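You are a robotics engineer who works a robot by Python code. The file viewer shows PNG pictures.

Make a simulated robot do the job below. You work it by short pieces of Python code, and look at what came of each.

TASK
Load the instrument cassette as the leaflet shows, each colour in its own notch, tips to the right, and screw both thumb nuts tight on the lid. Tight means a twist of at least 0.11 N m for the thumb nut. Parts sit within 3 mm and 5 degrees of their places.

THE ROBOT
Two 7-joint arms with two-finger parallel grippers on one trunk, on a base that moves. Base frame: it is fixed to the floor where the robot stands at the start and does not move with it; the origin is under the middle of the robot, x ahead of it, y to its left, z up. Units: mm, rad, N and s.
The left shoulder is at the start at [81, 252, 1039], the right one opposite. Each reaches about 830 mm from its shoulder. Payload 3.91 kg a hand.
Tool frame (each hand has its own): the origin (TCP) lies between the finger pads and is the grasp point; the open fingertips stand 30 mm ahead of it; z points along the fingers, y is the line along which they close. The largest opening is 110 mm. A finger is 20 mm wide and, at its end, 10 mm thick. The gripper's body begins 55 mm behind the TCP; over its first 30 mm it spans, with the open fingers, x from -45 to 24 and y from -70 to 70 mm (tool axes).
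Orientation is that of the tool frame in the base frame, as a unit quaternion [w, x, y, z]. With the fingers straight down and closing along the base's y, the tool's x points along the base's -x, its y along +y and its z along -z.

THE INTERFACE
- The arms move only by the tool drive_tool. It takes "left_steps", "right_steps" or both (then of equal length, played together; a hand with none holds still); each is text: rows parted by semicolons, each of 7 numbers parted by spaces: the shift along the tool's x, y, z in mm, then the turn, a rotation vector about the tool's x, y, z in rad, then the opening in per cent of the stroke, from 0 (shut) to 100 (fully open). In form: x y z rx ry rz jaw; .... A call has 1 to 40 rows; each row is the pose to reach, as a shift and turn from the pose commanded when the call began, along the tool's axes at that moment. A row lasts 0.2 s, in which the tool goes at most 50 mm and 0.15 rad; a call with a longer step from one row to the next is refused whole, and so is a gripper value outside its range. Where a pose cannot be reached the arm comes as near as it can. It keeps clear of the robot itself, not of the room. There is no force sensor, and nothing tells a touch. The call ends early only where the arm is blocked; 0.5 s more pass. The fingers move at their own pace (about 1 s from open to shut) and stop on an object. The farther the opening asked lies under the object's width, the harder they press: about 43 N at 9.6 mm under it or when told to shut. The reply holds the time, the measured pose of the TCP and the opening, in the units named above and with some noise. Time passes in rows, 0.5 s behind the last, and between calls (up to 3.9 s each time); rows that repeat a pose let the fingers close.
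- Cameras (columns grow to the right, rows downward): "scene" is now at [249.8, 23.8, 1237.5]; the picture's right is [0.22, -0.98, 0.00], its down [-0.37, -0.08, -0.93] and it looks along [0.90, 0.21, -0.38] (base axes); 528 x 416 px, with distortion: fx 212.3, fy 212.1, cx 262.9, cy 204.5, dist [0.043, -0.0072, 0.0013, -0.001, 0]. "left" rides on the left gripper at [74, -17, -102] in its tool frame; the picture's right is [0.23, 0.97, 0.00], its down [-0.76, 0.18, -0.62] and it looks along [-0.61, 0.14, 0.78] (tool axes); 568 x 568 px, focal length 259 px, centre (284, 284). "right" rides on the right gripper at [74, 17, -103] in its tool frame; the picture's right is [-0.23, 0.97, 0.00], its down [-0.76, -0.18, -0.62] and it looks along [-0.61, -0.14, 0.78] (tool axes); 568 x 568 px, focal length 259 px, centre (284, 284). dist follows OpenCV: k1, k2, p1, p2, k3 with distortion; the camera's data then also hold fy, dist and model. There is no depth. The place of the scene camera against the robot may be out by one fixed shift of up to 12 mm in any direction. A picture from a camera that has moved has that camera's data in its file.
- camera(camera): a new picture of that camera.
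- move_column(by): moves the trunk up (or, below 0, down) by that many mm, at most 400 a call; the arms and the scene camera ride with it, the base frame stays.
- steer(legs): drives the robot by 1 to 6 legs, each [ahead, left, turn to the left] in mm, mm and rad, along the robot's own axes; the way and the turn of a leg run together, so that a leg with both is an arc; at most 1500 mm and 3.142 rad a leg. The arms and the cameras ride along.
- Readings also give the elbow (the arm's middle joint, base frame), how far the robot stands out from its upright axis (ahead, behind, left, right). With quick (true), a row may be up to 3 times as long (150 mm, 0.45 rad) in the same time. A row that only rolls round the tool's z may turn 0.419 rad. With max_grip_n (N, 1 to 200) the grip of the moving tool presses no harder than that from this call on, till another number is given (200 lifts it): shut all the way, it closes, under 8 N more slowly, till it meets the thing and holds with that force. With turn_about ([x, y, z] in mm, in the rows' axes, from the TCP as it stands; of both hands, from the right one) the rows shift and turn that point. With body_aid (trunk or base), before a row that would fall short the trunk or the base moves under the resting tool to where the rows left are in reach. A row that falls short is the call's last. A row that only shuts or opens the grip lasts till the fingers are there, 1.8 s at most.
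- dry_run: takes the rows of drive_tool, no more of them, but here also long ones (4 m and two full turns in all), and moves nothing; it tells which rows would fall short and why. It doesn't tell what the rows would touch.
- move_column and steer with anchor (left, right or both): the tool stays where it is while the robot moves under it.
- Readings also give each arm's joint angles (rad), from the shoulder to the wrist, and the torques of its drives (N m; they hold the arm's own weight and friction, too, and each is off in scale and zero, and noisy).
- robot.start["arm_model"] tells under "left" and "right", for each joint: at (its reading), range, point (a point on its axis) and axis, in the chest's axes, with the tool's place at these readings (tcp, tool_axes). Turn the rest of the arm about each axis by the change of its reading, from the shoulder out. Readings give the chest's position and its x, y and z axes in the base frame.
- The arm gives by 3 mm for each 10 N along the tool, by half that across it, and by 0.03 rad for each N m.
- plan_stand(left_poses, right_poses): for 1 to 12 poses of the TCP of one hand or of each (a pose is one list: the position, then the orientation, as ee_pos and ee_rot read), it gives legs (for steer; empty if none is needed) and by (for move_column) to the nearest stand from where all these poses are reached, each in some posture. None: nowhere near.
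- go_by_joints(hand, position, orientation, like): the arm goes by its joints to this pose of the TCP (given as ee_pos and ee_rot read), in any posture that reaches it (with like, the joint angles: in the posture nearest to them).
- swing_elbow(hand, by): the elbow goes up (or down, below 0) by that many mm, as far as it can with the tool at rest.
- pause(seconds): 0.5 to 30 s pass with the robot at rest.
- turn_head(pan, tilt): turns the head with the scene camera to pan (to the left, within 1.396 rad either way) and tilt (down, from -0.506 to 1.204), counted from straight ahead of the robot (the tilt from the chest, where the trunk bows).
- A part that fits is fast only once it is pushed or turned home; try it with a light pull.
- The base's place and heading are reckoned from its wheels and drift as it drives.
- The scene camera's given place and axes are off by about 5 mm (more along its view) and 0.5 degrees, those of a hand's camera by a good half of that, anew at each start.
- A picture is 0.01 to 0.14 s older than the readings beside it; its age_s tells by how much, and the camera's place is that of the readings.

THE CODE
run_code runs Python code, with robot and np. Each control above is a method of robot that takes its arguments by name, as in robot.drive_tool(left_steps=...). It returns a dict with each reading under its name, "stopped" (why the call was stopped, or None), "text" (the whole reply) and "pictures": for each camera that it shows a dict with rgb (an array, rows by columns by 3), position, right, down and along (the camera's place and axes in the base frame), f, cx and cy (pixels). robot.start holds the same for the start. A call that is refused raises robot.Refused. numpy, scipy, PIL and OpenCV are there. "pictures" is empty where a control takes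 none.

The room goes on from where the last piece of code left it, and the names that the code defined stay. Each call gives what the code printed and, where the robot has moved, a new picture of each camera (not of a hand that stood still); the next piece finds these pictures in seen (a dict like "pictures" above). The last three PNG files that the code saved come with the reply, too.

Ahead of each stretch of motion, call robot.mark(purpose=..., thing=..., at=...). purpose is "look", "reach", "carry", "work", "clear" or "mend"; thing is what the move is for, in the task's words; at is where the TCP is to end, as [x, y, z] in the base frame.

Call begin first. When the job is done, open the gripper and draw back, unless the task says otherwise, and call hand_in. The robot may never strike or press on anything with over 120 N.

Request:
begin()

```text
The code runs in /workdir/runs/start0.
time: 0.0
left_ee_pos: [432.1, 388.6, 1097.9]
left_ee_rot: [0.0, 0.0, 1.0, 0.001]
left_opening: 110.1
left_joint angles: [0.321, 2.175, 0.623, 1.772, 2.204, -1.707, 0.517]
left_joint torques: [9.04, 10.71, 6.95, -3.44, -0.12, -0.07, 0.01]
left_elbow: [156.3, 516.6, 1227.3]
right_ee_pos: [362.4, 39.8, 1163.5]
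right_ee_rot: [0.001, 0.0, 1.0, 0.0]
right_opening: 109.8
right_joint angles: [2.655, 0.028, -1.133, 1.482, -1.063, 2.011, -1.459]
right_joint torques: [12.54, 3.33, 7.0, -2.97, 0.1, 0.05, 0.02]
right_elbow: [367.9, -233.8, 1210.9]
trunk travel left (down, up): [-300.0, 214.0]
robot x, y, heading: [2.9, -2.9, 0.002]
stands out: [483.0, 316.0, 596.0, 318.0]
chest position: [63.3, 0.7, 1048.7]
chest axes: [[0.8328, 0.0, -0.5536], [0.0, 1.0, 0.0], [0.5536, 0.0, 0.8328]]
head pan, tilt: [0.223, 0.384]
at 0 s; pictures: scene, right, left
```

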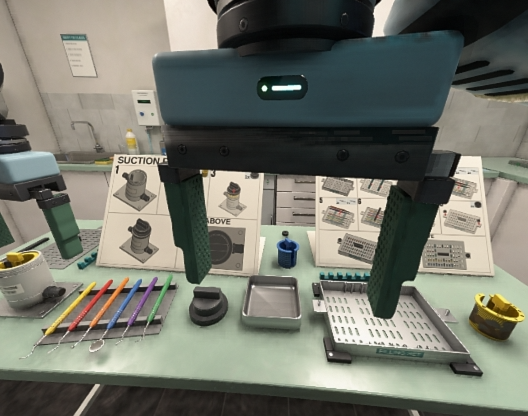

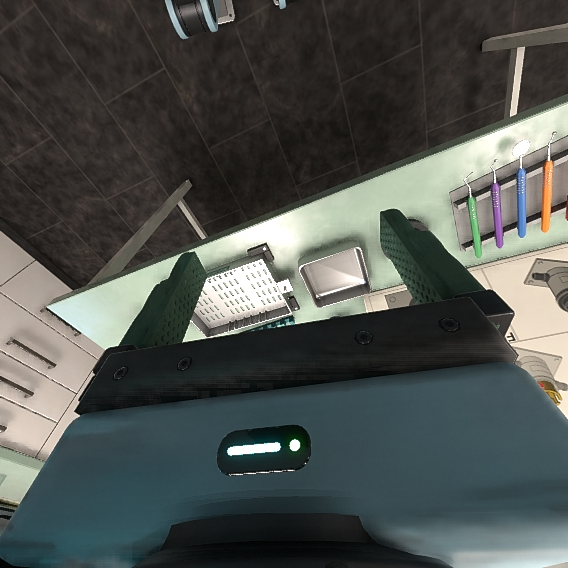

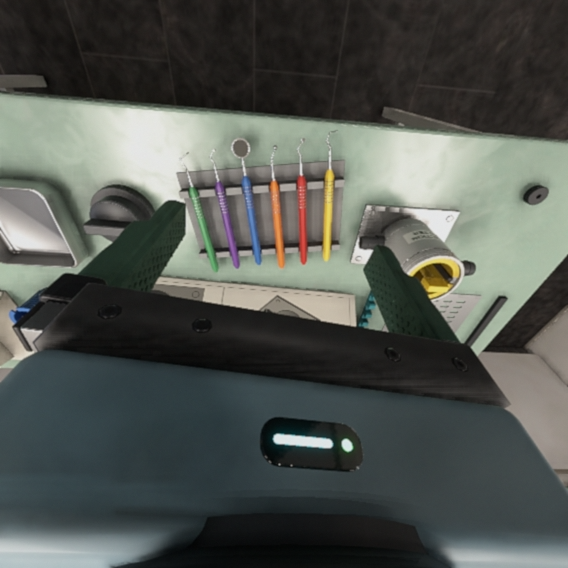

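```python
import json
s=robot.start
for k,v in s.items():
    if k=='pictures':
        for c,p in v.items():
            print(c,{kk:(vv if kk!='rgb' else vv.shape) for kk,vv in p.items()})
    else: print(k,v)
print([m for m in dir(robot) if not m.startswith('_')])
from PIL import Image
im=Image.fromarray(s['pictures']['scene']['rgb']); im.resize((528*3,416*3),Image.LANCZOS).save('a.png')
im=Image.fromarray(s['pictures']['left']['rgb']); im.resize((568*2,568*2),Image.LANCZOS).save('b.png')
im=Image.fromarray(s['pictures']['right']['rgb']); im.resize((568*2,568*2),Image.LANCZOS).save('c.png')
```

```text
stopped None
text time: 0.0
left_ee_pos: [432.1, 388.6, 1097.9]
left_ee_rot: [0.0, 0.0, 1.0, 0.001]
left_opening: 110.1
left_joint angles: [0.321, 2.175, 0.623, 1.772, 2.204, -1.707, 0.517]
left_joint torques: [9.04, 10.71, 6.95, -3.44, -0.12, -0.07, 0.01]
left_elbow: [156.3, 516.6, 1227.3]
right_ee_pos: [362.4, 39.8, 1163.5]
right_ee_rot: [0.001, 0.0, 1.0, 0.0]
right_opening: 109.8
right_joint angles: [2.655, 0.028, -1.133, 1.482, -1.063, 2.011, -1.459]
right_joint torques: [12.54, 3.33, 7.0, -2.97, 0.1, 0.05, 0.02]
right_elbow: [367.9, -233.8, 1210.9]
trunk travel left (down, up): [-300.0, 214.0]
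robot x, y, heading: [2.9, -2.9, 0.002]
stands out: [483.0, 316.0, 596.0, 318.0]
chest position: [63.3, 0.7, 1048.7]
chest axes: [[0.8328, 0.0, -0.5536], [0.0, 1.0, 0.0], [0.5536, 0.0, 0.8328]]
head pan, tilt: [0.223, 0.384]
time 0.0
left_ee_pos [432.1, 388.6, 1097.9]
left_ee_rot [0.0, 0.0, 1.0, 0.001]
left_opening 110.1
left_joint angles [0.321, 2.175, 0.623, 1.772, 2.204, -1.707, 0.517]
left_joint torques [9.04, 10.71, 6.95, -3.44, -0.12, -0.07, 0.01]
left_elbow [156.3, 516.6, 1227.3]
right_ee_pos [362.4, 39.8, 1163.5]
right_ee_rot [0.001, 0.0, 1.0, 0.0]
right_opening 109.8
right_joint angles [2.655, 0.028, -1.133, 1.482, -1.063, 2.011, -1.459]
right_joint torques [12.54, 3.33, 7.0, -2.97, 0.1, 0.05, 0.02]
right_elbow [367.9, -233.8, 1210.9]
trunk travel left (down, up) [-300.0, 214.0]
robot x, y, heading [2.9, -2.9, 0.002]
stands out [483.0, 316.0, 596.0, 318.0]
chest position [63.3, 0.7, 1048.7]
chest axes [[0.8328, 0.0, -0.5536], [0.0, 1.0, 0.0], [0.5536, 0.0, 0.8328]]
head pan, tilt [0.223, 0.384]
scene {'position': array([ 249.8,   23.8, 1237.5]), 'right': array([ 0.2213, -0.9752,  0.    ]), 'down': array([-0.3659, -0.083 , -0.927 ]), 'along': array([ 0.904 ,  0.2051, -0.3752]), 'f': 212.3, 'cx': 262.9, 'cy': 204.5, 'fy': 212.1, 'dist': array([ 0.043 , -0.0072,  0.0013, -0.001 ,  0.    ]), 'model': 'radial', 'age_s': 0.042, 'rgb': (416, 528, 3)}
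right {'position': array([ 288.7,   55.9, 1264.2]), 'right': array([0.227 , 0.9739, 0.0011]), 'down': array([ 0.7603, -0.178 ,  0.6247]), 'along': array([ 0.6087, -0.141 , -0.7808]), 'f': 258.6, 'cx': 284.0, 'cy': 284.0, 'age_s': 0.027, 'rgb': (568, 568, 3)}
left {'position': array([ 357.9,  370.2, 1199.2]), 'right': array([-2.265e-01,  9.740e-01, -8.000e-04]), 'down': array([0.7616, 0.1777, 0.6233]), 'along': array([ 0.6072,  0.1405, -0.7821]), 'f': 258.6, 'cx': 284.0, 'cy': 284.0, 'age_s': 0.034, 'rgb': (568, 568, 3)}
arm_model {'left': {'at': [0.32097, 2.17398, 0.62326, 1.77186, 2.20453, -1.70711, 0.51609], 'range': [[-1.15192, 2.96706], [-0.40143, 2.56563], [-2.56563, 2.56563], [0.03491, 2.51327], [-2.86234, 2.86234], [-2.00713, 2.00713], [-3.00197, 3.00197]], 'point': [[20.0, 182.0, 0.0], [20.0, 252.0, 0.0], [2.1, 334.2, 53.7], [-21.0, 516.2, 200.5], [40.6, 490.3, 278.6], [174.7, 388.2, 402.0], [205.2, 388.1, 356.2]], 'axis': [[0.0, -1.0, 0.0], [0.9489, 0.0, 0.3154], [0.1789, -0.8236, -0.5383], [0.7649, 0.4605, -0.4504], [-0.6421, 0.489, -0.5904], [-0.4113, -0.8697, -0.2729], [-0.5537, 0.0005, 0.8327]], 'slides': [False, False, False, False, False, False, False], 'tcp': [279.9, 388.1, 243.8], 'tool_axes': [[-0.8327, 0.0002, -0.5537], [0.0004, 1.0, -0.0003], [0.5537, -0.0005, -0.8327]]}, 'right': {'at': [2.65499, 0.02758, -1.13272, 1.48231, -1.06273, 2.00992, -1.45875], 'range': [[-1.15192, 2.96706], [-0.40143, 2.56563], [-2.56563, 2.56563], [0.03491, 2.51327], [-2.86234, 2.86234], [-2.00713, 2.00713], [-3.00197, 3.00197]], 'point': [[20.0, -182.0, 0.0], [20.0, -252.0, 0.0], [66.7, -254.7, 88.2], [164.7, -234.0, 300.7], [148.1, -148.8, 355.8], [81.1, 39.0, 417.9], [111.6, 39.0, 372.2]], 'axis': [[0.0, -1.0, 0.0], [0.884, 0.0, -0.4676], [0.4674, -0.0275, 0.8836], [-0.8059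, -0.4241, 0.4131], [-0.3206, 0.8992, 0.2977], [-0.8269, -0.1125, -0.5509], [0.5544, 0.0003, -0.8323]], 'slides': [False, False, False, False, False, False, False], 'tcp': [186.4, 39.1, 259.8], 'tool_axes': [[-0.8322, -0.0006, -0.5544], [-0.0007, 1.0, 0.0], [0.5544, 0.0003, -0.8323]]}}
['Refused', 'start']
at 0 s; pictures: a.png, b.png, c.png
```

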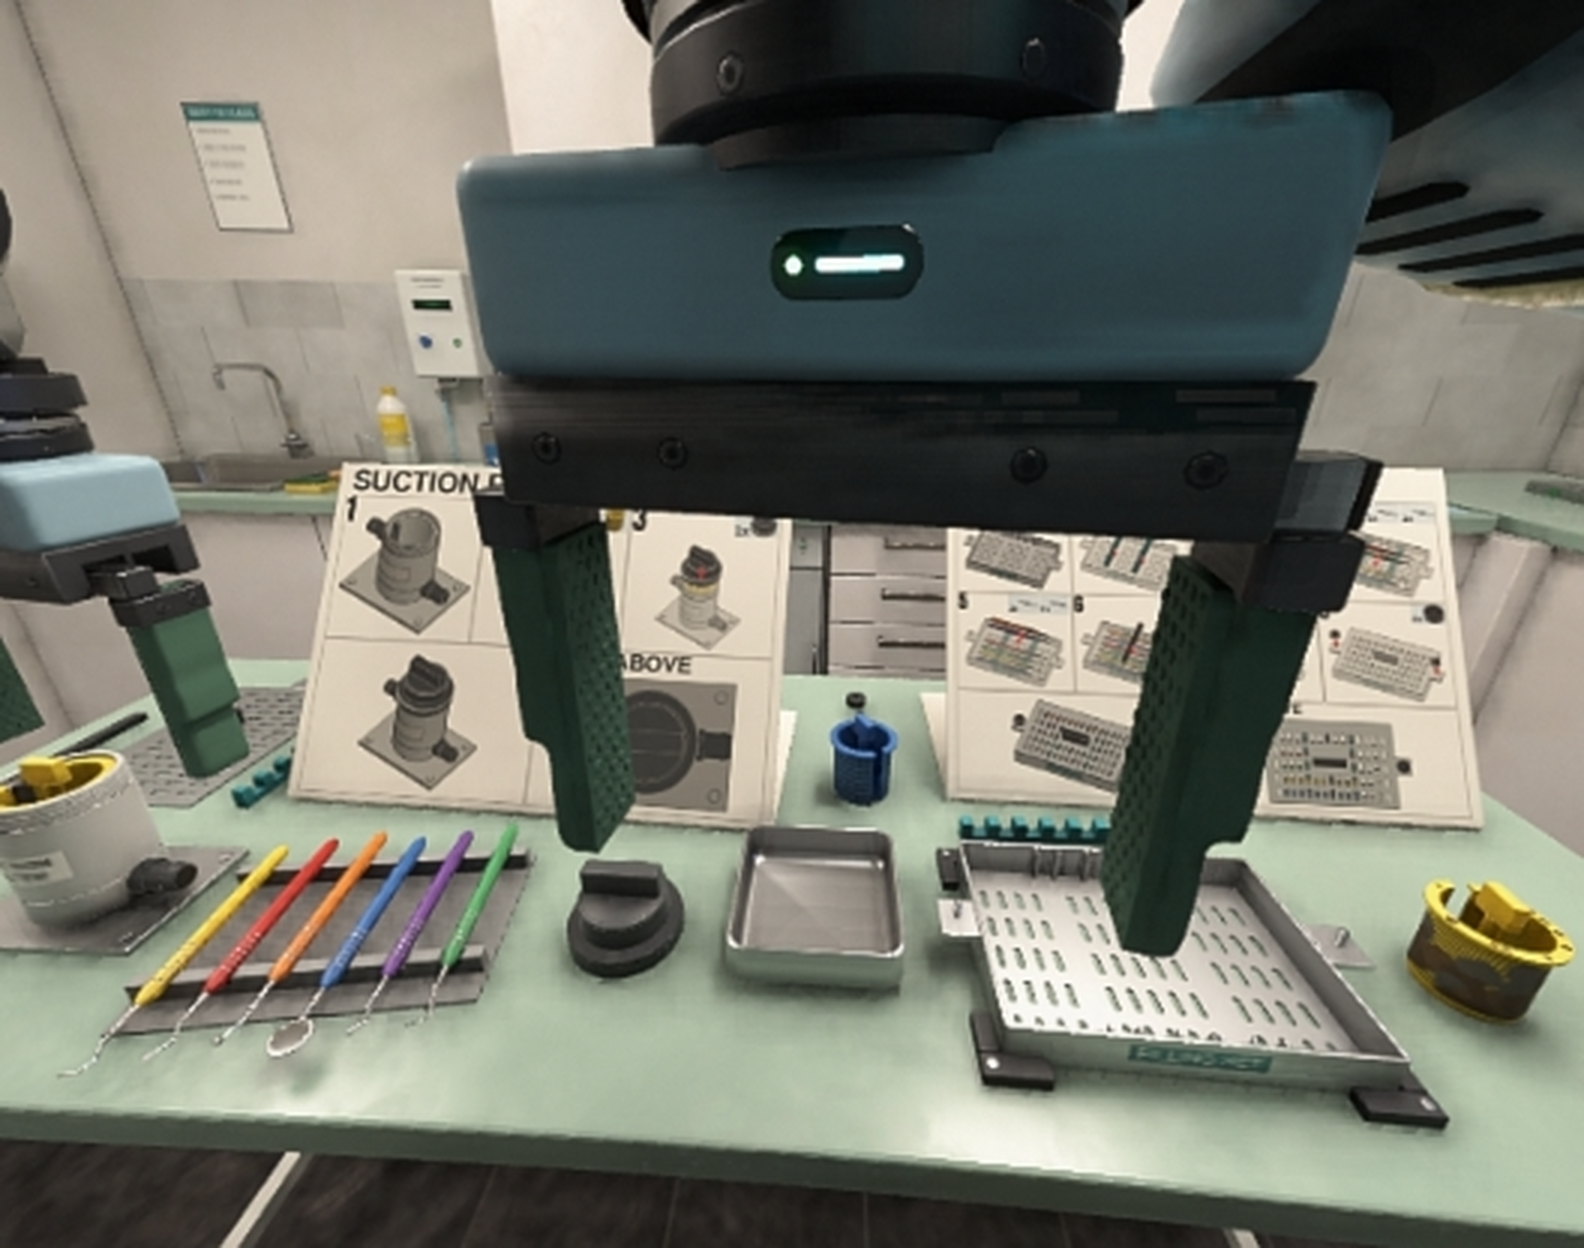

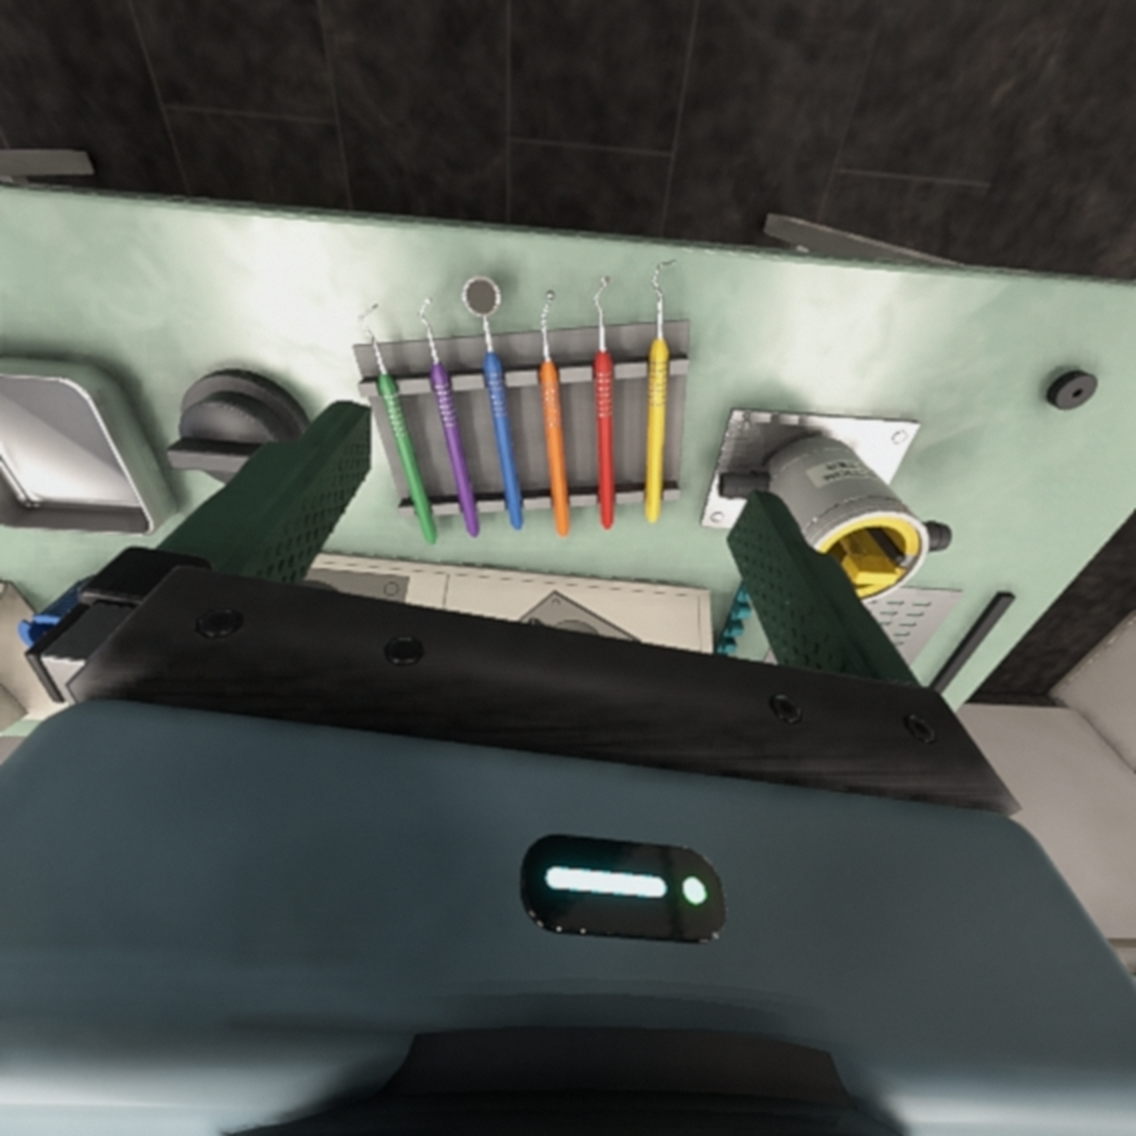

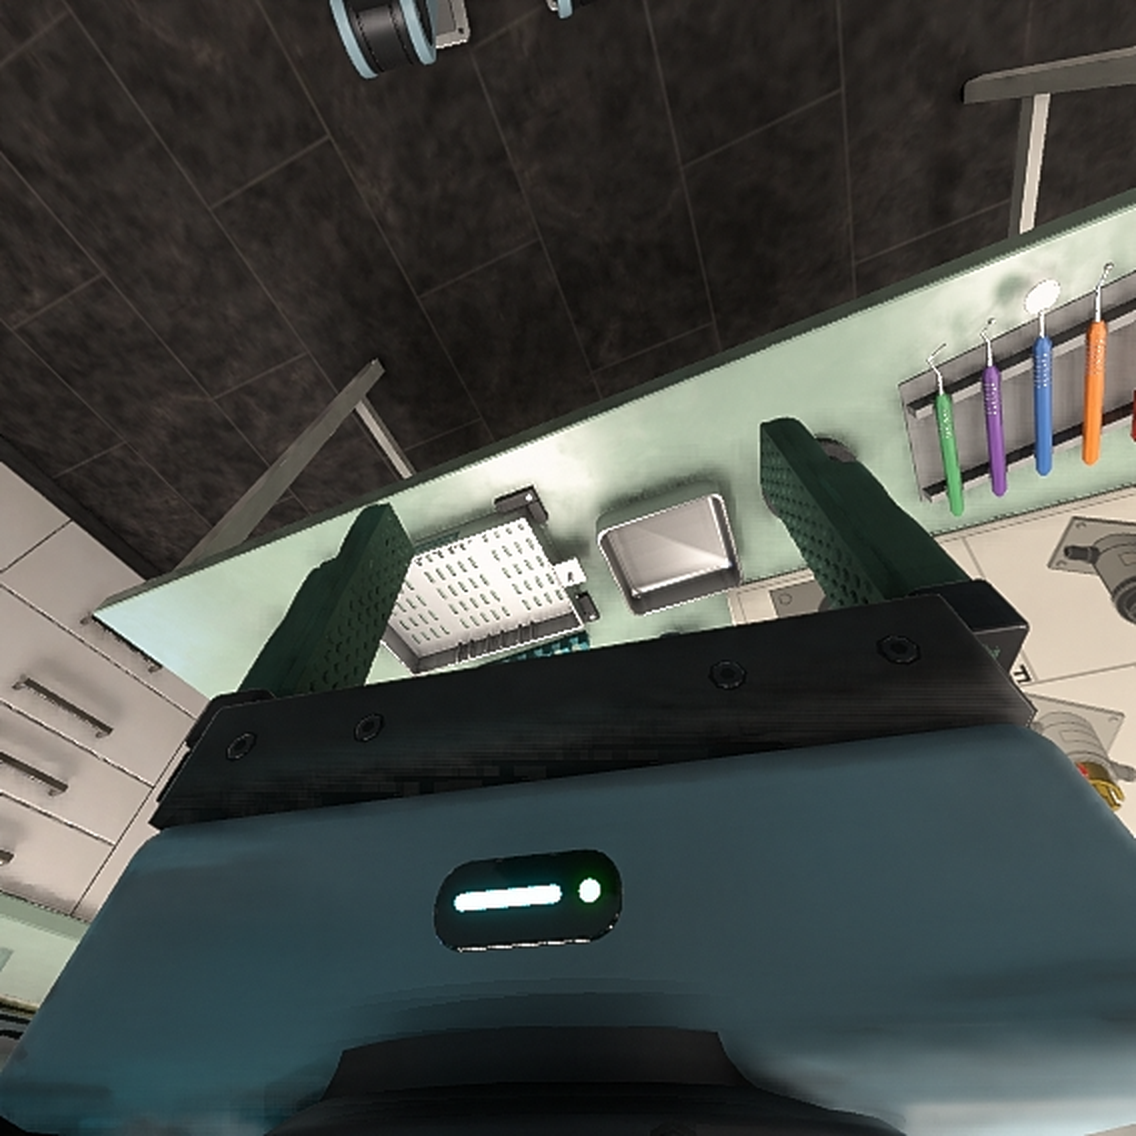

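```python
import cv2
from PIL import Image, ImageDraw
from scipy.spatial.transform import Rotation as Rot
np.set_printoptions(precision=3,suppress=True,linewidth=150)
def Kmat(p): return np.array([[p['f'],0,p['cx']],[0,p.get('fy',p['f']),p['cy']],[0,0,1.]])
def Rc(p):
    R=np.array([p['right'],p['down'],p['along']],float).T
    U,_,Vt=np.linalg.svd(R); return U@Vt
def ray(p,u,v):
    if 'dist' in p and p['dist'] is not None:
        n=cv2.undistortPointsIter(np.array([[[u,v]]],float),Kmat(p),np.array(p['dist'],float),None,None,(3,50,1e-9))[0,0]
    else: n=[(u-p['cx'])/p['f'],(v-p['cy'])/p['f']]
    d=Rc(p)@np.array([n[0],n[1],1.]); return np.array(p['position'],float),d/np.linalg.norm(d)
def proj(p,P):
    P=np.atleast_2d(np.array(P,float)); c=(P-p['position'])@Rc(p)
    d=np.array(p['dist'],float) if 'dist' in p else np.zeros(5)
    uv,_=cv2.projectPoints(c,np.zeros(3),np.zeros(3),Kmat(p),d); return uv[:,0]
def onz(p,u,v,z):
    o,d=ray(p,u,v); return o+d*(z-o[2])/d[2]
def tri(*obs):
    A=np.zeros((3,3));b=np.zeros(3);rs=[]
    for p,u,v in obs:
        o,d=ray(p,u,v);M=np.eye(3)-np.outer(d,d);A+=M;b+=M@o;rs.append((o,d))
    X=np.linalg.solve(A,b)
    return X,[round(float(np.linalg.norm(np.cross(X-o,d))),1) for o,d in rs]
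P0=robot.start['pictures']; S,L,R_=P0['scene'],P0['left'],P0['right']
print('mirror',tri((S,290/3,1037/3),(L,481/2,296/2),(R_,1043/2,295/2)))
print('green end',tri((S,512/3,826/3),(L,432/2,541/2),(R_,957/2,513/2)))
print('mat corner',tri((S,478/3,999/3),(L,354/2,346/2),(R_,898/2,385/2)))
print('stud',tri((S,957/3,903/3),(R_,570/2,578/2)))
print('screw',tri((S,993/3,1062/3),(R_,530/2,497/2)))
```

```text
mirror (array([426.64 , 337.759, 894.882]), [1.2, 1.6, 0.4])
green end (array([594.33 , 322.991, 894.552]), [1.9, 1.5, 0.5])
mat corner (array([475.04 , 265.566, 877.689]), [1.8, 2.4, 0.6])
stud (array([574.987, -10.14 , 913.21 ]), [2.0, 2.0])
screw (array([515.548, -32.982, 862.877]), [1.9, 1.9])
at 0 s; pictures: none, as the robot has not moved
```

```python
for n,(u,v,z) in dict(leafBL=(948,798,875),leafBR=(1480,826,875),leaf2BL=(290,797,875),leaf2BR=(772,826,875),rack1L=(962,838,875),nut1=(855,700,885),rack2=(240,806,875),casFL=(1000,1060,880),casFR=(1405,1088,880),casBL=(962,843,905),casBR=(1243,862,905),edgeL=(0,1108,875),edgeR=(1584,1205,875),far=(830,678,875),basket=(1470,1000,875)).items():
    print(n,onz(S,u/3,v/3,z))
for n,(u,v,z) in dict(nut2=(1072,388,885),bar=(1005,597,880),lid=(960,590,878),rack2=(740,595,885),edge1=(0,183,875),edge2=(1136,282,875)).items():
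    print(n,onz(L,u/2,v/2,z))
print(ray(S,1443/3,470/3))
```

```text
leafBL [731.73  -10.815 875.   ]
leafBR [ 799.469 -429.927  875.   ]
leaf2BL [611.441 551.893 875.   ]
leaf2BR [662.131 131.494 875.   ]
rack1L [683.093 -21.414 875.   ]
nut1 [867.098  88.845 885.   ]
rack2 [593.404 581.783 875.   ]
casFL [506.49  -35.808 880.   ]
casFR [ 542.978 -238.051  880.   ]
casBL [641.886 -17.528 905.   ]
casBR [ 669.524 -207.522  905.   ]
edgeL [380.1 465.3 875. ]
edgeR [ 508.062 -287.648  875.   ]
far [930.86  126.975 875.   ]
basket [ 614.863 -310.909  875.   ]
nut2 [396.053 693.226 885.   ]
bar [553.611 785.722 880.   ]
lid [556.652 746.682 878.   ]
rack2 [597.439 568.714 885.   ]
edge1 [433.162  93.819 875.   ]
edge2 [339.868 689.904 875.   ]
(array([ 249.8,   23.8, 1237.5]), array([ 0.844, -0.523, -0.12 ]))
at 0 s; pictures: none, as the robot has not moved
```

```python
U=np.array([0.988,0.155,0]);U/=np.linalg.norm(U);W=np.array([-U[1],U[0],0])
def uw(P): return np.array([P@U,P@W,P[2]])
for n,(p,u,v,z) in dict(wheel=(R_,385,30,70),wheelfront=(R_,400,70,70),footR=(R_,376,365,30),footL=(R_,965,92,30),legR=(R_,360,400,30),legL=(R_,1040,97,30),footL2=(L,770,222,30),footR2=(L,88,160,30),cornerR=(R_,95,608,875)).items():
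    X=onz(p,u/2,v/2,z);print(n,X,uw(X))
print(tri((R_,965/2,92/2),(L,770/2,222/2)))
def quat(R): 
    q=Rot.from_matrix(R).as_quat(); return [float(q[3]),float(q[0]),float(q[1]),float(q[2])]
def Rq(q): return Rot.from_quat([q[1],q[2],q[3],q[0]]).as_matrix()
RD=np.diag([-1.,1,-1])
def Rdown(yaw,pitch=0,roll=0):
    # yaw about base z; pitch>0 tips the fingers forward (towards tool -x)
    return Rot.from_euler('z',yaw).as_matrix()@RD@Rot.from_euler('y',-pitch).as_matrix()@Rot.from_euler('x',roll).as_matrix()
print(Rdown(0,0.3))
ty=np.arctan2(U[1],U[0]);print(ty)
def T(u,w,z): return U*u+W*w+np.array([0,0,z])
def pose(P,R): return [float(x) for x in P]+quat(R)
lp=[pose(T(678,481,905),Rdown(ty)),pose(T(760,590,905),Rdown(ty)),pose(T(740,690,905),Rdown(ty)),pose(T(499,623,905),Rdown(ty)),pose(T(563,-215,905),Rdown(ty)),pose(T(563,-215,905),Rdown(ty-1.57)),pose(T(560,300,905),Rdown(ty))]
rp=[pose(T(669,-186,905),Rdown(ty+1.57)),pose(T(563,-215,905),Rdown(ty)),pose(T(870,-46,905),Rdown(ty))]
print(robot.plan_stand(left_poses=lp)['text'])
print(robot.plan_stand(left_poses=lp,right_poses=rp)['text'])
```

```text
wheel [  69.619 -194.825   70.   ] [  38.582 -203.261   70.   ]
wheelfront [ 118.426 -191.085   70.   ] [  87.38 -207.13   70.  ]
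footR [ 560.383 -464.343   30.   ] [ 481.645 -545.584   30.   ]
footL [364.481 757.596  30.   ] [477.494 691.952  30.   ]
legR [ 627.754 -539.554   30.   ] [ 536.545 -630.328   30.   ]
legL [401.681 888.48   30.   ] [534.53  815.489  30.   ]
footL2 [366.895 762.198  30.   ] [480.592 696.124  30.   ]
footR2 [ 556.874 -459.763   30.   ] [ 478.888 -540.515   30.   ]
cornerR [ 532.668 -498.775  875.   ] [ 448.928 -575.305  875.   ]
(array([366.418, 769.455,   8.837]), [0.7, 0.7])
[[-0.955  0.     0.296]
 [ 0.     1.     0.   ]
 [-0.296  0.    -0.955]]
0.15561419731149695
legs: [[225.0, 75.0, 0.0], [0.0, 0.0, -0.262]]
by: 200.0
legs: None
by: None
at 0 s; pictures: scene
```

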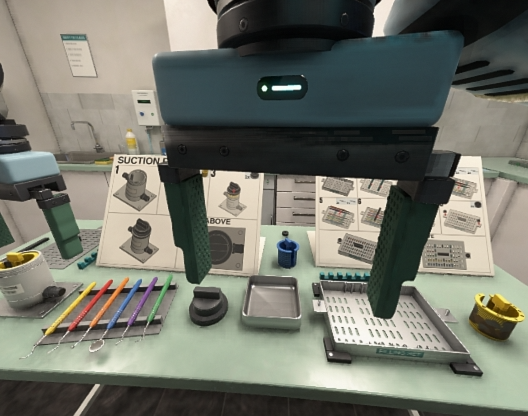

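```python
from scipy.optimize import least_squares
AM=robot.start['arm_model']
def fk_chest(h,q,full=False):
    m=AM[h];R=np.eye(3);t=np.zeros(3);pts=[]
    for i in range(7):
        a=np.array(m['axis'][i]);a=a/np.linalg.norm(a);p=np.array(m['point'][i])
        pts.append(R@p+t)
        Ri=Rot.from_rotvec(a*(q[i]-m['at'][i])).as_matrix()
        t=R@(p-Ri@p)+t;R=R@Ri
    P=R@np.array(m['tcp'])+t;Rt=R@np.array(m['tool_axes']).T
    return (P,Rt,pts) if full else (P,Rt)
CH0=(np.array(robot.start['chest position']),np.array(robot.start['chest axes']).T)
def fk(h,q,ch=CH0):
    P,R,pts=fk_chest(h,q,True);return ch[0]+ch[1]@P,ch[1]@R,[ch[0]+ch[1]@p for p in pts]
for h in('left','right'):
    P,R,pts=fk(h,robot.start[h+'_joint angles']);print(P,R.round(3).tolist());print(np.array(pts))
    print(np.linalg.norm(pts[3]-pts[1]),np.linalg.norm(pts[5]-pts[3]),np.linalg.norm(P-pts[5]))
def chest_at(u,w,yaw):
    Rz=Rot.from_euler('z',ty+yaw).as_matrix();return (T(u,w,0)+Rz@np.array([60.4,0,1048.7]),Rz@CH0[1])
def ik(h,P,R,q0,ch=CH0,margin=0.03):
    lo,hi=np.array(AM[h]['range']).T;lo=lo+margin;hi=hi-margin
    q0=np.clip(q0,lo+1e-4,hi-1e-4)
    def f(q):
        p,r,_=fk(h,q,ch);return np.r_[(p-P),200*Rot.from_matrix(r@R.T).as_rotvec(),0.3*(q-q0)]
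    s=least_squares(f,q0,bounds=(lo,hi),max_nfev=60)
    return s.x,float(np.linalg.norm(s.fun[:6]))
QL=np.array(robot.start['left_joint angles']);QR=np.array(robot.start['right_joint angles'])
for (u0,w0) in[(170,0),(170,-150)]:
    ch=chest_at(u0,w0,0);print('stand',u0,w0)
    for n,(h,P,y) in dict(rack2=('left',T(678,481,905),0),lid=('left',T(760,590,905),0),bar=('left',T(740,690,905),0),nut2=('left',T(499,623,905),0),casL=('left',T(563,-215,905),0),casL90=('left',T(563,-215,905),1.57),casLm90=('left',T(563,-215,905),-1.57),ins=('left',T(560,300,905),0),rack1=('right',T(669,-186,905),1.57),rack1m=('right',T(669,-186,905),-1.57),casR=('right',T(563,-215,905),0),nut1=('right',T(870,-46,905),0)).items():
        q,e=ik(h,P,Rdown(ty+y),QL if h=='left' else QR,ch);print(n,q,round(e,1))
```

```text
[ 431.441  388.748 1096.834] [[-1.0, -0.001, 0.0], [-0.001, 1.0, 0.001], [-0.0, 0.001, -1.0]]
[[  79.956  182.7   1037.628]
 [  79.956  252.7   1037.628]
 [  94.798  334.842 1092.34 ]
 [ 156.876  516.696 1227.558]
 [ 251.414  490.74  1258.446]
 [ 431.39   388.567 1286.822]
 [ 431.441  388.548 1231.794]]
334.19170983956866 308.6859413241707 189.98770885069942
[ 362.635   39.472 1161.896] [[-1.0, 0.0, 0.001], [0.0, 1.0, -0.001], [-0.001, -0.001, -1.0]]
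[[  79.956 -181.3   1037.628]
 [  79.956 -251.3   1037.628]
 [ 167.674 -254.042 1085.228]
 [ 366.938 -233.436 1207.945]
 [ 383.688 -148.254 1263.028]
 [ 362.421   39.554 1351.856]
 [ 362.535   39.501 1296.912]]
334.19423722179744 308.63311064037833 189.95986210165537
stand 170 0
rack2 [-0.1    2.093  0.498  1.59   1.974 -1.323  0.266] 0.0
lid [-0.509  2.325  0.581  0.758  2.252 -1.412 -0.278] 0.0
bar [-0.749  2.398  0.193  0.187  2.792 -1.52  -0.693] 13.8
nut2 [ 0.941  2.109 -0.707  1.771  2.036 -1.213 -0.168] 0.0
casL [-0.949  2.536  1.571  2.234  1.521 -0.858  1.659] 245.2
casL90 [-0.941  2.536  1.558  2.165  1.676 -0.841  2.972] 247.8
casLm90 [-0.949  2.536  1.571  2.234  1.521 -0.858  0.089] 245.2
ins [ 0.054  2.154  0.55   2.283  1.922 -1.21   0.954] 0.0
rack1 [ 2.786  0.593 -2.189  2.166 -1.571  1.14  -2.972] 89.4
rack1m [ 2.223  0.727 -1.482  1.862 -1.486  1.684 -0.43 ] 0.0
casR [ 2.165  0.942 -1.375  2.278 -1.436  1.721 -1.796] 0.0
nut1 [ 2.251 -0.228 -1.585  0.187 -1.523  1.615 -2.725] 11.5
stand 170 -150
rack2 [-0.223  2.048  0.496  1.103  2.031 -1.405 -0.21 ] 0.0
lid [-0.795  2.313  0.883  0.187  2.117 -1.433 -0.677] 48.9
bar [-0.769  2.213  0.665  0.187  2.289 -1.262 -0.798] 92.0
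nut2 [ 0.157  1.492  0.767  1.069  1.34  -1.827 -0.577] 0.0
casL [-0.854  2.536  1.571  2.216  1.658 -1.148  1.619] 128.0
casL90 [-0.823  2.536  1.53   2.145  1.774 -1.119  2.972] 131.9
casLm90 [-0.854  2.536  1.571  2.216  1.658 -1.148  0.049] 128.0
ins [ 0.258  1.635  0.474  2.086  1.695 -1.666  0.546] 0.0
rack1 [ 2.288  0.327 -1.561  1.842 -1.571  1.598 -2.972] 60.3
rack1m [ 2.265  0.319 -1.536  1.656 -1.463  1.63  -0.229] 0.0
casR [ 2.199  0.453 -1.428  2.098 -1.457  1.69  -1.487] 0.0
nut1 [ 2.248 -0.371 -1.571  0.292 -1.534  1.449 -2.476] 56.6
at 0 s; pictures: none, as the robot has not moved
```

```python
def fkJ(h,q):
    m=AM[h];R=np.eye(3);t=np.zeros(3);pts=[];axs=[]
    for i in range(7):
        a=AX[h][i];p=PT[h][i]
        pts.append(R@p+t);axs.append(R@a)
        th=q[i]-m['at'][i];K=KK[h][i];Ri=np.eye(3)+np.sin(th)*K+(1-np.cos(th))*K@K
        t=R@(p-Ri@p)+t;R=R@Ri
    P=R@np.array(m['tcp'])+t;Rt=R@TA[h]
    pts=np.array(pts);axs=np.array(axs)
    J=np.vstack([np.cross(axs,P-pts).T,200*axs.T]);return P,Rt,J,pts
AX={h:[np.array(a)/np.linalg.norm(a) for a in AM[h]['axis']] for h in AM}
PT={h:[np.array(a,float) for a in AM[h]['point']] for h in AM}
KK={h:[np.array([[0,-a[2],a[1]],[a[2],0,-a[0]],[-a[1],a[0],0]]) for a in AX[h]] for h in AM}
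def orth(R):
    U_,_,Vt=np.linalg.svd(R);return U_@Vt
TA={h:orth(np.array(AM[h]['tool_axes']).T) for h in AM}
def ik(h,P,R,q0,ch=CH0,margin=0.04,it=60):
    lo,hi=np.array(AM[h]['range']).T;lo=lo+margin;hi=hi-margin
    Pc=ch[1].T@(P-ch[0]);Rc_=orth(ch[1].T@R);q=np.clip(np.array(q0,float),lo,hi)
    for k in range(it):
        p,r,J,_=fkJ(h,q);e=np.r_[Pc-p,200*cv2.Rodrigues(Rc_@r.T)[0].ravel()]
        n=np.linalg.norm(e)
        if n<0.05:break
        if n>60:e=e*60/n
        act=np.ones(7,bool)
        for _ in range(3):
            Ja=J*act;dq=Ja.T@np.linalg.solve(Ja@Ja.T+100*np.eye(6),e)
            bad=((q<=lo+1e-9)&(dq<0))|((q>=hi-1e-9)&(dq>0))
            if not bad.any():break
            act&=~bad
        q=np.clip(q+dq,lo,hi)
    return q,float(n)
rng=np.random.default_rng(0)
def ikm(h,P,R,ch,n=25):
    lo,hi=np.array(AM[h]['range']).T;out=[]
    for k in range(n):
        q,e=ik(h,P,R,rng.uniform(lo,hi),ch)
        if e<1: out.append((np.min(np.minimum(q-lo,hi-q)),q,ch[0]+ch[1]@fkJ(h,q)[3][3]))
    return sorted(out,key=lambda x:-x[0])
for (u0,w0) in[(170,0),(170,-150),(170,-300)]:
    ch=chest_at(u0,w0,0);print('stand',u0,w0)
    for n,(h,P,y) in dict(casL=('left',T(563,-215,905),0),insL=('left',T(560,300,905),0),insR=('right',T(560,300,905),0),rack1=('right',T(669,-186,905),1.57),rack1m=('right',T(669,-186,905),-1.57)).items():
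        o=ikm(h,P,Rdown(ty+y),ch);print(n,len(o),o[0] if o else None)
```

```text
stand 170 0
casL 0 None
insL 7 (np.float64(0.230318296035112), array([-0.598,  1.931,  1.339,  2.283,  1.757, -1.583,  1.058]), array([ 293.302,  605.961, 1085.695]))
insR 0 None
rack1 16 (np.float64(0.2930762273808485), array([ 2.274,  0.729, -1.548,  1.861, -1.458,  1.642,  2.709]), array([ 577.179, -366.217, 1069.606]))
rack1m 9 (np.float64(0.3387658125292421), array([ 2.556,  0.695, -1.91 ,  1.862,  1.842, -1.415,  2.663]), array([ 565.886, -360.117, 1134.571]))
stand 170 -150
casL 4 (np.float64(0.34938051364546463), array([ 2.232,  0.059, -1.471,  1.774,  1.665, -1.658,  1.723]), array([ 558.705,  180.571, 1065.436]))
insL 18 (np.float64(0.35661074392772596), array([ 0.57 ,  1.877, -0.   ,  2.086, -1.31 ,  1.407, -2.645]), array([ 210.307,  457.462, 1137.524]))
insR 0 None
rack1 3 (np.float64(0.1881624316790802), array([ 2.083,  0.292, -1.306,  1.656,  1.518, -1.819, -0.222]), array([ 639.742, -375.492, 1021.014]))
rack1m 4 (np.float64(0.36307293477333213), array([ 2.251,  0.318, -1.519,  1.656, -1.475,  1.644, -0.228]), array([ 638.134, -383.354, 1069.606]))
stand 170 -300
casL 7 (np.float64(0.37881441525876447), array([ 2.284,  0.524, -1.515,  2.134, -1.414,  1.613, -1.525]), array([ 526.609,  176.403, 1077.465]))
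insL 13 (np.float64(0.44383998011083337), array([2.508, 0.042, 1.729, 1.683, 1.235, 1.369, 1.478]), array([ 553.778,   82.518, 1146.822]))
insR 0 None
rack1 2 (np.float64(0.24067026155221133), array([ 2.49 , -0.161, -1.848,  1.205,  2.002, -1.397, -0.289]), array([ 622.045, -378.364, 1135.707]))
rack1m 9 (np.float64(0.2674206913456957), array([ 2.33 , -0.134, -1.623,  1.206, -1.384,  1.562, -0.237]), array([ 635.517, -383.951, 1092.081]))
at 0 s; pictures: none, as the robot has not moved
```

```python
for n,(u,v,z) in dict(lidNR=(188,805,878),lidFL=(240,689,878),lidFR=(303,683,878),barfar=(143,717,882),barmid=(60,753,882),rack2n=(240,800,885),rack2f=(290,760,885)).items():
    X=onz(S,u/3,v/3,z);print(n,X,uw(X))
for n,(u,v,z) in dict(nut2=(1072,388,885),bar=(1005,597,882),bar2=(940,690,882),lid=(960,590,878),lid2=(910,660,878),rack2=(740,595,885),rack2b=(725,650,885)).items():
    X=onz(L,u/2,v/2,z);print(n,X,uw(X))
print(tri((S,1443/3,470/3),(S,1443/3,470/3+1e-3))[1])
lp=[pose(T(730,481,905),Rdown(ty)),pose(T(760,600,905),Rdown(ty)),pose(T(740,690,905),Rdown(ty)),pose(T(499,623,905),Rdown(ty)),pose(T(563,-215,905),Rdown(ty)),pose(T(560,300,905),Rdown(ty))]
rp=[pose(T(669,-186,905),Rdown(ty+1.57)),pose(T(563,-215,905),Rdown(ty))]
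for name,kw in dict(all=dict(left_poses=lp,right_poses=rp),noBar=dict(left_poses=[lp[i] for i in (0,3,4,5)],right_poses=rp),ins=dict(left_poses=[lp[i] for i in (4,5)],right_poses=rp)).items():
    print(name,robot.plan_stand(**kw)['text'])
```

```text
lidNR [583.225 620.631 878.   ] [672.367 522.739 878.   ]
lidFL [755.543 779.393 878.   ] [867.209 652.876 878.   ]
lidFR [781.746 724.113 878.   ] [884.528 594.203 878.   ]
barfar [681.738 807.01  882.   ] [798.576 691.598 882.   ]
barmid [616.272 808.616 882.   ] [734.15  703.331 882.   ]
rack2n [590.156 574.054 885.   ] [671.996 475.651 885.   ]
rack2f [645.362 586.678 885.   ] [728.491 479.566 885.   ]
nut2 [396.053 693.226 885.   ] [498.708 623.466 885.   ]
bar [552.384 783.118 882.   ] [667.083 688.043 882.   ]
bar2 [669.252 810.843 882.   ] [786.835 697.32  882.   ]
lid [556.652 746.682 878.   ] [665.652 651.386 878.   ]
lid2 [641.393 760.477 878.   ] [751.507 651.88  878.   ]
rack2 [597.439 568.714 885.   ] [678.363 469.247 885.   ]
rack2b [660.926 583.67  885.   ] [743.401 474.182 885.   ]
[0.0, 0.0]
all legs: [[225.0, 75.0, 0.0], [0.0, 0.0, -0.262]]
by: 200.0
noBar legs: [[225.0, 0.0, 0.0]]
by: 100.0
ins legs: [[150.0, 0.0, 0.0]]
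by: 0.0
at 0 s; pictures: scene
```

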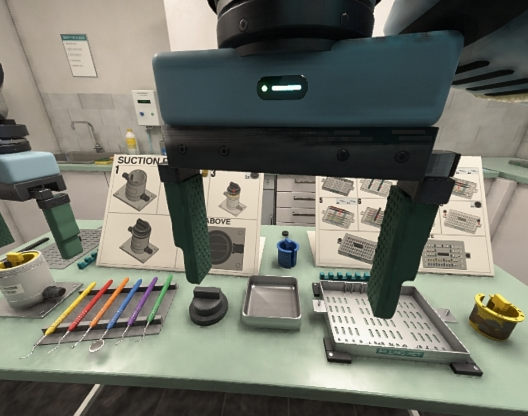

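```python
robot.mark(purpose="reach",thing="cassette parts on the bench",at=[362,40,1163])
r=robot.move_column(by=190,anchor="both");print(r['text'])
```

```text
time: 3.5
left_ee_pos: [432.6, 387.8, 1096.4]
left_ee_rot: [-0.001, 0.0, 1.0, 0.001]
left_opening: 110.1
left_joint angles: [-0.41, 2.206, 0.456, 1.848, 2.007, -1.192, 0.532]
left_joint torques: [12.45, 8.55, 7.43, -2.21, -0.13, -0.14, 0.04]
left_elbow: [169.0, 512.2, 1389.0]
right_ee_pos: [363.7, 40.1, 1162.1]
right_ee_rot: [0.0, 0.0, 1.0, 0.001]
right_opening: 109.8
right_joint angles: [2.039, 0.136, -1.482, 1.726, -1.314, 1.649, -1.531]
right_joint torques: [14.22, 2.18, 7.75, -1.66, 0.17, 0.1, -0.01]
right_elbow: [343.9, -265.7, 1318.1]
trunk travel left (down, up): [-490.0, 24.0]
robot x, y, heading: [2.9, -2.9, 0.002]
stands out: [483.0, 280.0, 592.0, 325.0]
chest position: [4.7, -0.3, 1241.0]
chest axes: [[0.9744, 0.0, -0.2247], [0.0, 1.0, 0.0], [0.2247, 0.0, 0.9744]]
head pan, tilt: [0.223, 0.384]
at 4 s; pictures: scene
```

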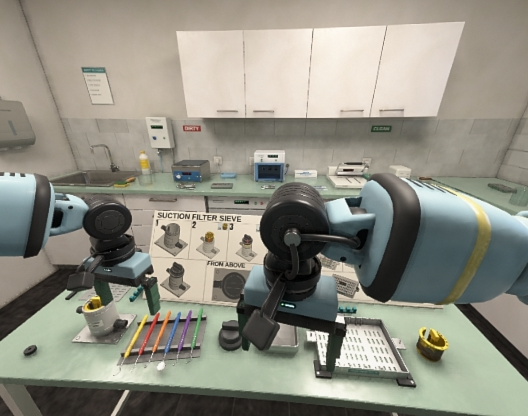

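```python
def chest_of(r): return (np.array(r['chest position']),orth(np.array(r['chest axes']).T))
CH1=chest_of(r);print(seen['scene']['position'])
def chest_at(u,w,yaw):
    Rz=Rot.from_euler('z',ty+yaw).as_matrix();return (T(u,w,0)+Rz@np.array([2,0,1241]),Rz@CH1[1])
tests=dict(rack2=('left',T(730,475,905),0),lid=('left',T(772,588,915),0),bar=('left',T(735,692,905),0),nut2=('left',T(499,623,905),0),casL=('left',T(563,-215,905),0),casLhi=('left',T(563,-215,1000),1.57),casLr=('left',T(563,-320,905),0),insG=('left',T(560,235,905),0),rack1m=('right',T(669,-186,905),-1.57),casR=('right',T(563,-215,905),0),nut1=('right',T(870,-46,905),0),nut1L=('left',T(870,-46,905),0))
for (u0,w0,yw) in[(250,0,-0.155),(250,-100,0),(250,-200,0),(250,50,-0.4),(250,100,-0.5)]:
    ch=chest_at(u0,w0,yw);print('stand',u0,w0,yw)
    s=''
    for n,(h,P,y) in tests.items():
        o=ikm(h,P,Rdown(ty+y),ch,12);s+=f"{n}:{round(float(o[0][0]),2) if o else None} "
    print(s)
print(robot.plan_stand(left_poses=lp,right_poses=rp)['text'])
```

```text
[ 148.1   23.8 1451.6]
stand 250 0 -0.155
rack2:0.66 lid:0.51 bar:0.52 nut2:0.54 casL:0.16 casLhi:0.14 casLr:None insG:0.11 rack1m:0.41 casR:0.38 nut1:None nut1L:None 
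stand 250 -100 0
rack2:0.53 lid:None bar:None nut2:0.51 casL:0.32 casLhi:0.31 casLr:None insG:0.27 rack1m:0.21 casR:0.34 nut1:None nut1L:None 
stand 250 -200 0
rack2:0.36 lid:None bar:None nut2:0.54 casL:0.43 casLhi:0.04 casLr:0.2 insG:0.41 rack1m:0.37 casR:0.38 nut1:None nut1L:0.5 
stand 250 50 -0.4
rack2:0.68 lid:0.87 bar:0.83 nut2:0.52 casL:0.24 casLhi:0.24 casLr:None insG:None rack1m:0.24 casR:0.36 nut1:None nut1L:0.61 
stand 250 100 -0.5
rack2:0.54 lid:0.74 bar:0.66 nut2:0.37 casL:0.18 casLhi:0.24 casLr:None insG:None rack1m:0.6 casR:0.17 nut1:None nut1L:0.45 
legs: None
by: None
at 4 s; pictures: scene
```

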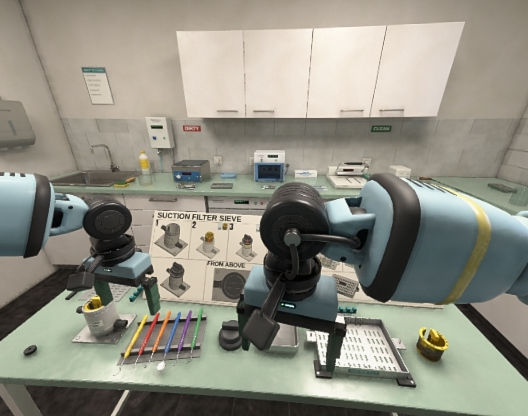

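```python
for uu in (750,800,850,900,950):
    print(uu,robot.plan_stand(right_poses=[pose(T(uu,-250,905),Rdown(ty))])['text'].replace('\n',' '))
import time;t0=time.time()
tests2={k:tests[k] for k in('lid','bar','casL','casLhi','insG','rack1m','nut1L')}
tests2['casLr']=('left',T(563,-250,905),0)
for u0 in (230,):
  for yw in(-0.15,-0.25,-0.35):
    for w0 in(-120,-70,-20,30):
        ch=chest_at(u0,w0,yw);s=f'{u0} {w0} {yw}: '
        for n,(h,P,y) in tests2.items():
            o=ikm(h,P,Rdown(ty+y),ch,10);s+=f"{n}:{round(float(o[0][0]),2) if o else None} "
        print(s)
print(time.time()-t0)
```

```text
750 legs: [[225.0, 0.0, 0.0]] by: -100.0
800 legs: [[300.0, 0.0, 0.0]] by: -100.0
850 legs: [[375.0, 75.0, 0.0]] by: 0.0
900 legs: [[300.0, 0.0, 0.0], [0.0, 0.0, 0.262]] by: -100.0
950 legs: [[375.0, -75.0, 0.0], [0.0, 0.0, 0.262]] by: -100.0
230 -120 -0.15: lid:None bar:None casL:0.52 casLhi:0.15 insG:0.24 rack1m:0.57 nut1L:0.6 casLr:0.36 
230 -70 -0.15: lid:None bar:None casL:0.38 casLhi:0.04 insG:0.19 rack1m:0.1 nut1L:0.4 casLr:0.27 
230 -20 -0.15: lid:0.65 bar:None casL:0.08 casLhi:0.23 insG:0.17 rack1m:0.68 nut1L:None casLr:0.1 
230 30 -0.15: lid:0.58 bar:0.58 casL:0.05 casLhi:0.06 insG:0.18 rack1m:0.41 nut1L:None casLr:None 
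230 -120 -0.25: lid:None bar:None casL:0.37 casLhi:0.5 insG:0.18 rack1m:0.36 nut1L:0.47 casLr:0.5 
230 -70 -0.25: lid:0.46 bar:None casL:0.37 casLhi:0.43 insG:0.13 rack1m:0.04 nut1L:0.49 casLr:0.37 
230 -20 -0.25: lid:0.58 bar:None casL:0.04 casLhi:0.33 insG:0.1 rack1m:0.61 nut1L:0.45 casLr:0.04 
230 30 -0.25: lid:0.36 bar:0.66 casL:0.16 casLhi:0.17 insG:0.1 rack1m:0.64 nut1L:None casLr:None 
230 -120 -0.35: lid:None bar:None casL:0.07 casLhi:0.38 insG:0.13 rack1m:0.25 nut1L:0.5 casLr:0.1 
230 -70 -0.35: lid:0.63 bar:None casL:0.57 casLhi:0.31 insG:0.07 rack1m:0.36 nut1L:0.55 casLr:0.48 
230 -20 -0.35: lid:0.81 bar:0.28 casL:0.14 casLhi:0.22 insG:None rack1m:0.56 nut1L:0.62 casLr:0.33 
230 30 -0.35: lid:0.53 bar:0.78 casL:0.28 casLhi:0.29 insG:None rack1m:0.61 nut1L:0.49 casLr:0.16 
19.999296188354492
at 4 s; pictures: scene
```

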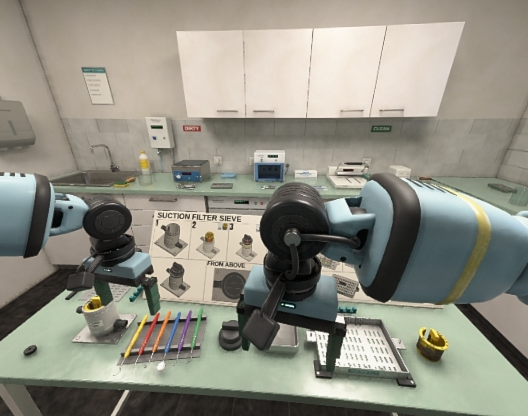

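```python
S1=seen['scene']
robot.mark(purpose="look",thing="bench and cassette parts",at=[363,40,1162])
r=robot.turn_head(pan=0.0,tilt=0.72);print(r['text'])
S2=r['pictures']['scene'] if r['pictures'] else robot.camera(camera='scene')['pictures']['scene']
def up(p,k=3,box=None,name='a.png'):
    im=Image.fromarray(p['rgb'] if isinstance(p,dict) else p)
    if box: im=im.crop(box)
    im=im.resize((int(im.width*k),int(im.height*k)),Image.BICUBIC);im.save(name);return im
up(S2);print({k:v for k,v in S2.items() if k!='rgb'})
```

```text
time: 4.7
left_ee_pos: [432.1, 387.0, 1096.8]
left_ee_rot: [0.0, 0.0, 1.0, 0.001]
left_opening: 110.1
left_joint angles: [-0.408, 2.206, 0.456, 1.848, 2.007, -1.192, 0.532]
left_joint torques: [12.27, 8.77, 7.22, -2.35, -0.11, -0.07, 0.03]
left_elbow: [168.4, 512.1, 1389.1]
right_ee_pos: [364.3, 39.3, 1162.6]
right_ee_rot: [0.0, 0.0, 1.0, 0.0]
right_opening: 109.8
right_joint angles: [2.039, 0.136, -1.482, 1.726, -1.314, 1.651, -1.531]
right_joint torques: [14.99, 1.24, 7.95, -1.63, 0.05, 0.02, 0.0]
right_elbow: [343.9, -265.7, 1318.1]
trunk travel left (down, up): [-490.0, 24.0]
robot x, y, heading: [2.9, -2.9, 0.002]
stands out: [483.0, 280.0, 592.0, 325.0]
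chest position: [4.4, -0.3, 1241.0]
chest axes: [[0.9745, 0.0, -0.2244], [0.0, 1.0, 0.0], [0.2244, 0.0, 0.9745]]
head pan, tilt: [0.0, 0.721]
{'position': array([ 138.9,    0.1, 1417.2]), 'right': array([ 0., -1.,  0.]), 'down': array([-0.66 , -0.   , -0.751]), 'along': array([ 0.751,  0.   , -0.66 ]), 'f': 212.3, 'cx': 262.9, 'cy': 204.5, 'fy': 212.1, 'dist': array([ 0.043, -0.007,  0.001, -0.001,  0.   ]), 'model': 'radial', 'age_s': 0.052}
at 5 s; pictures: scene, a.png
```

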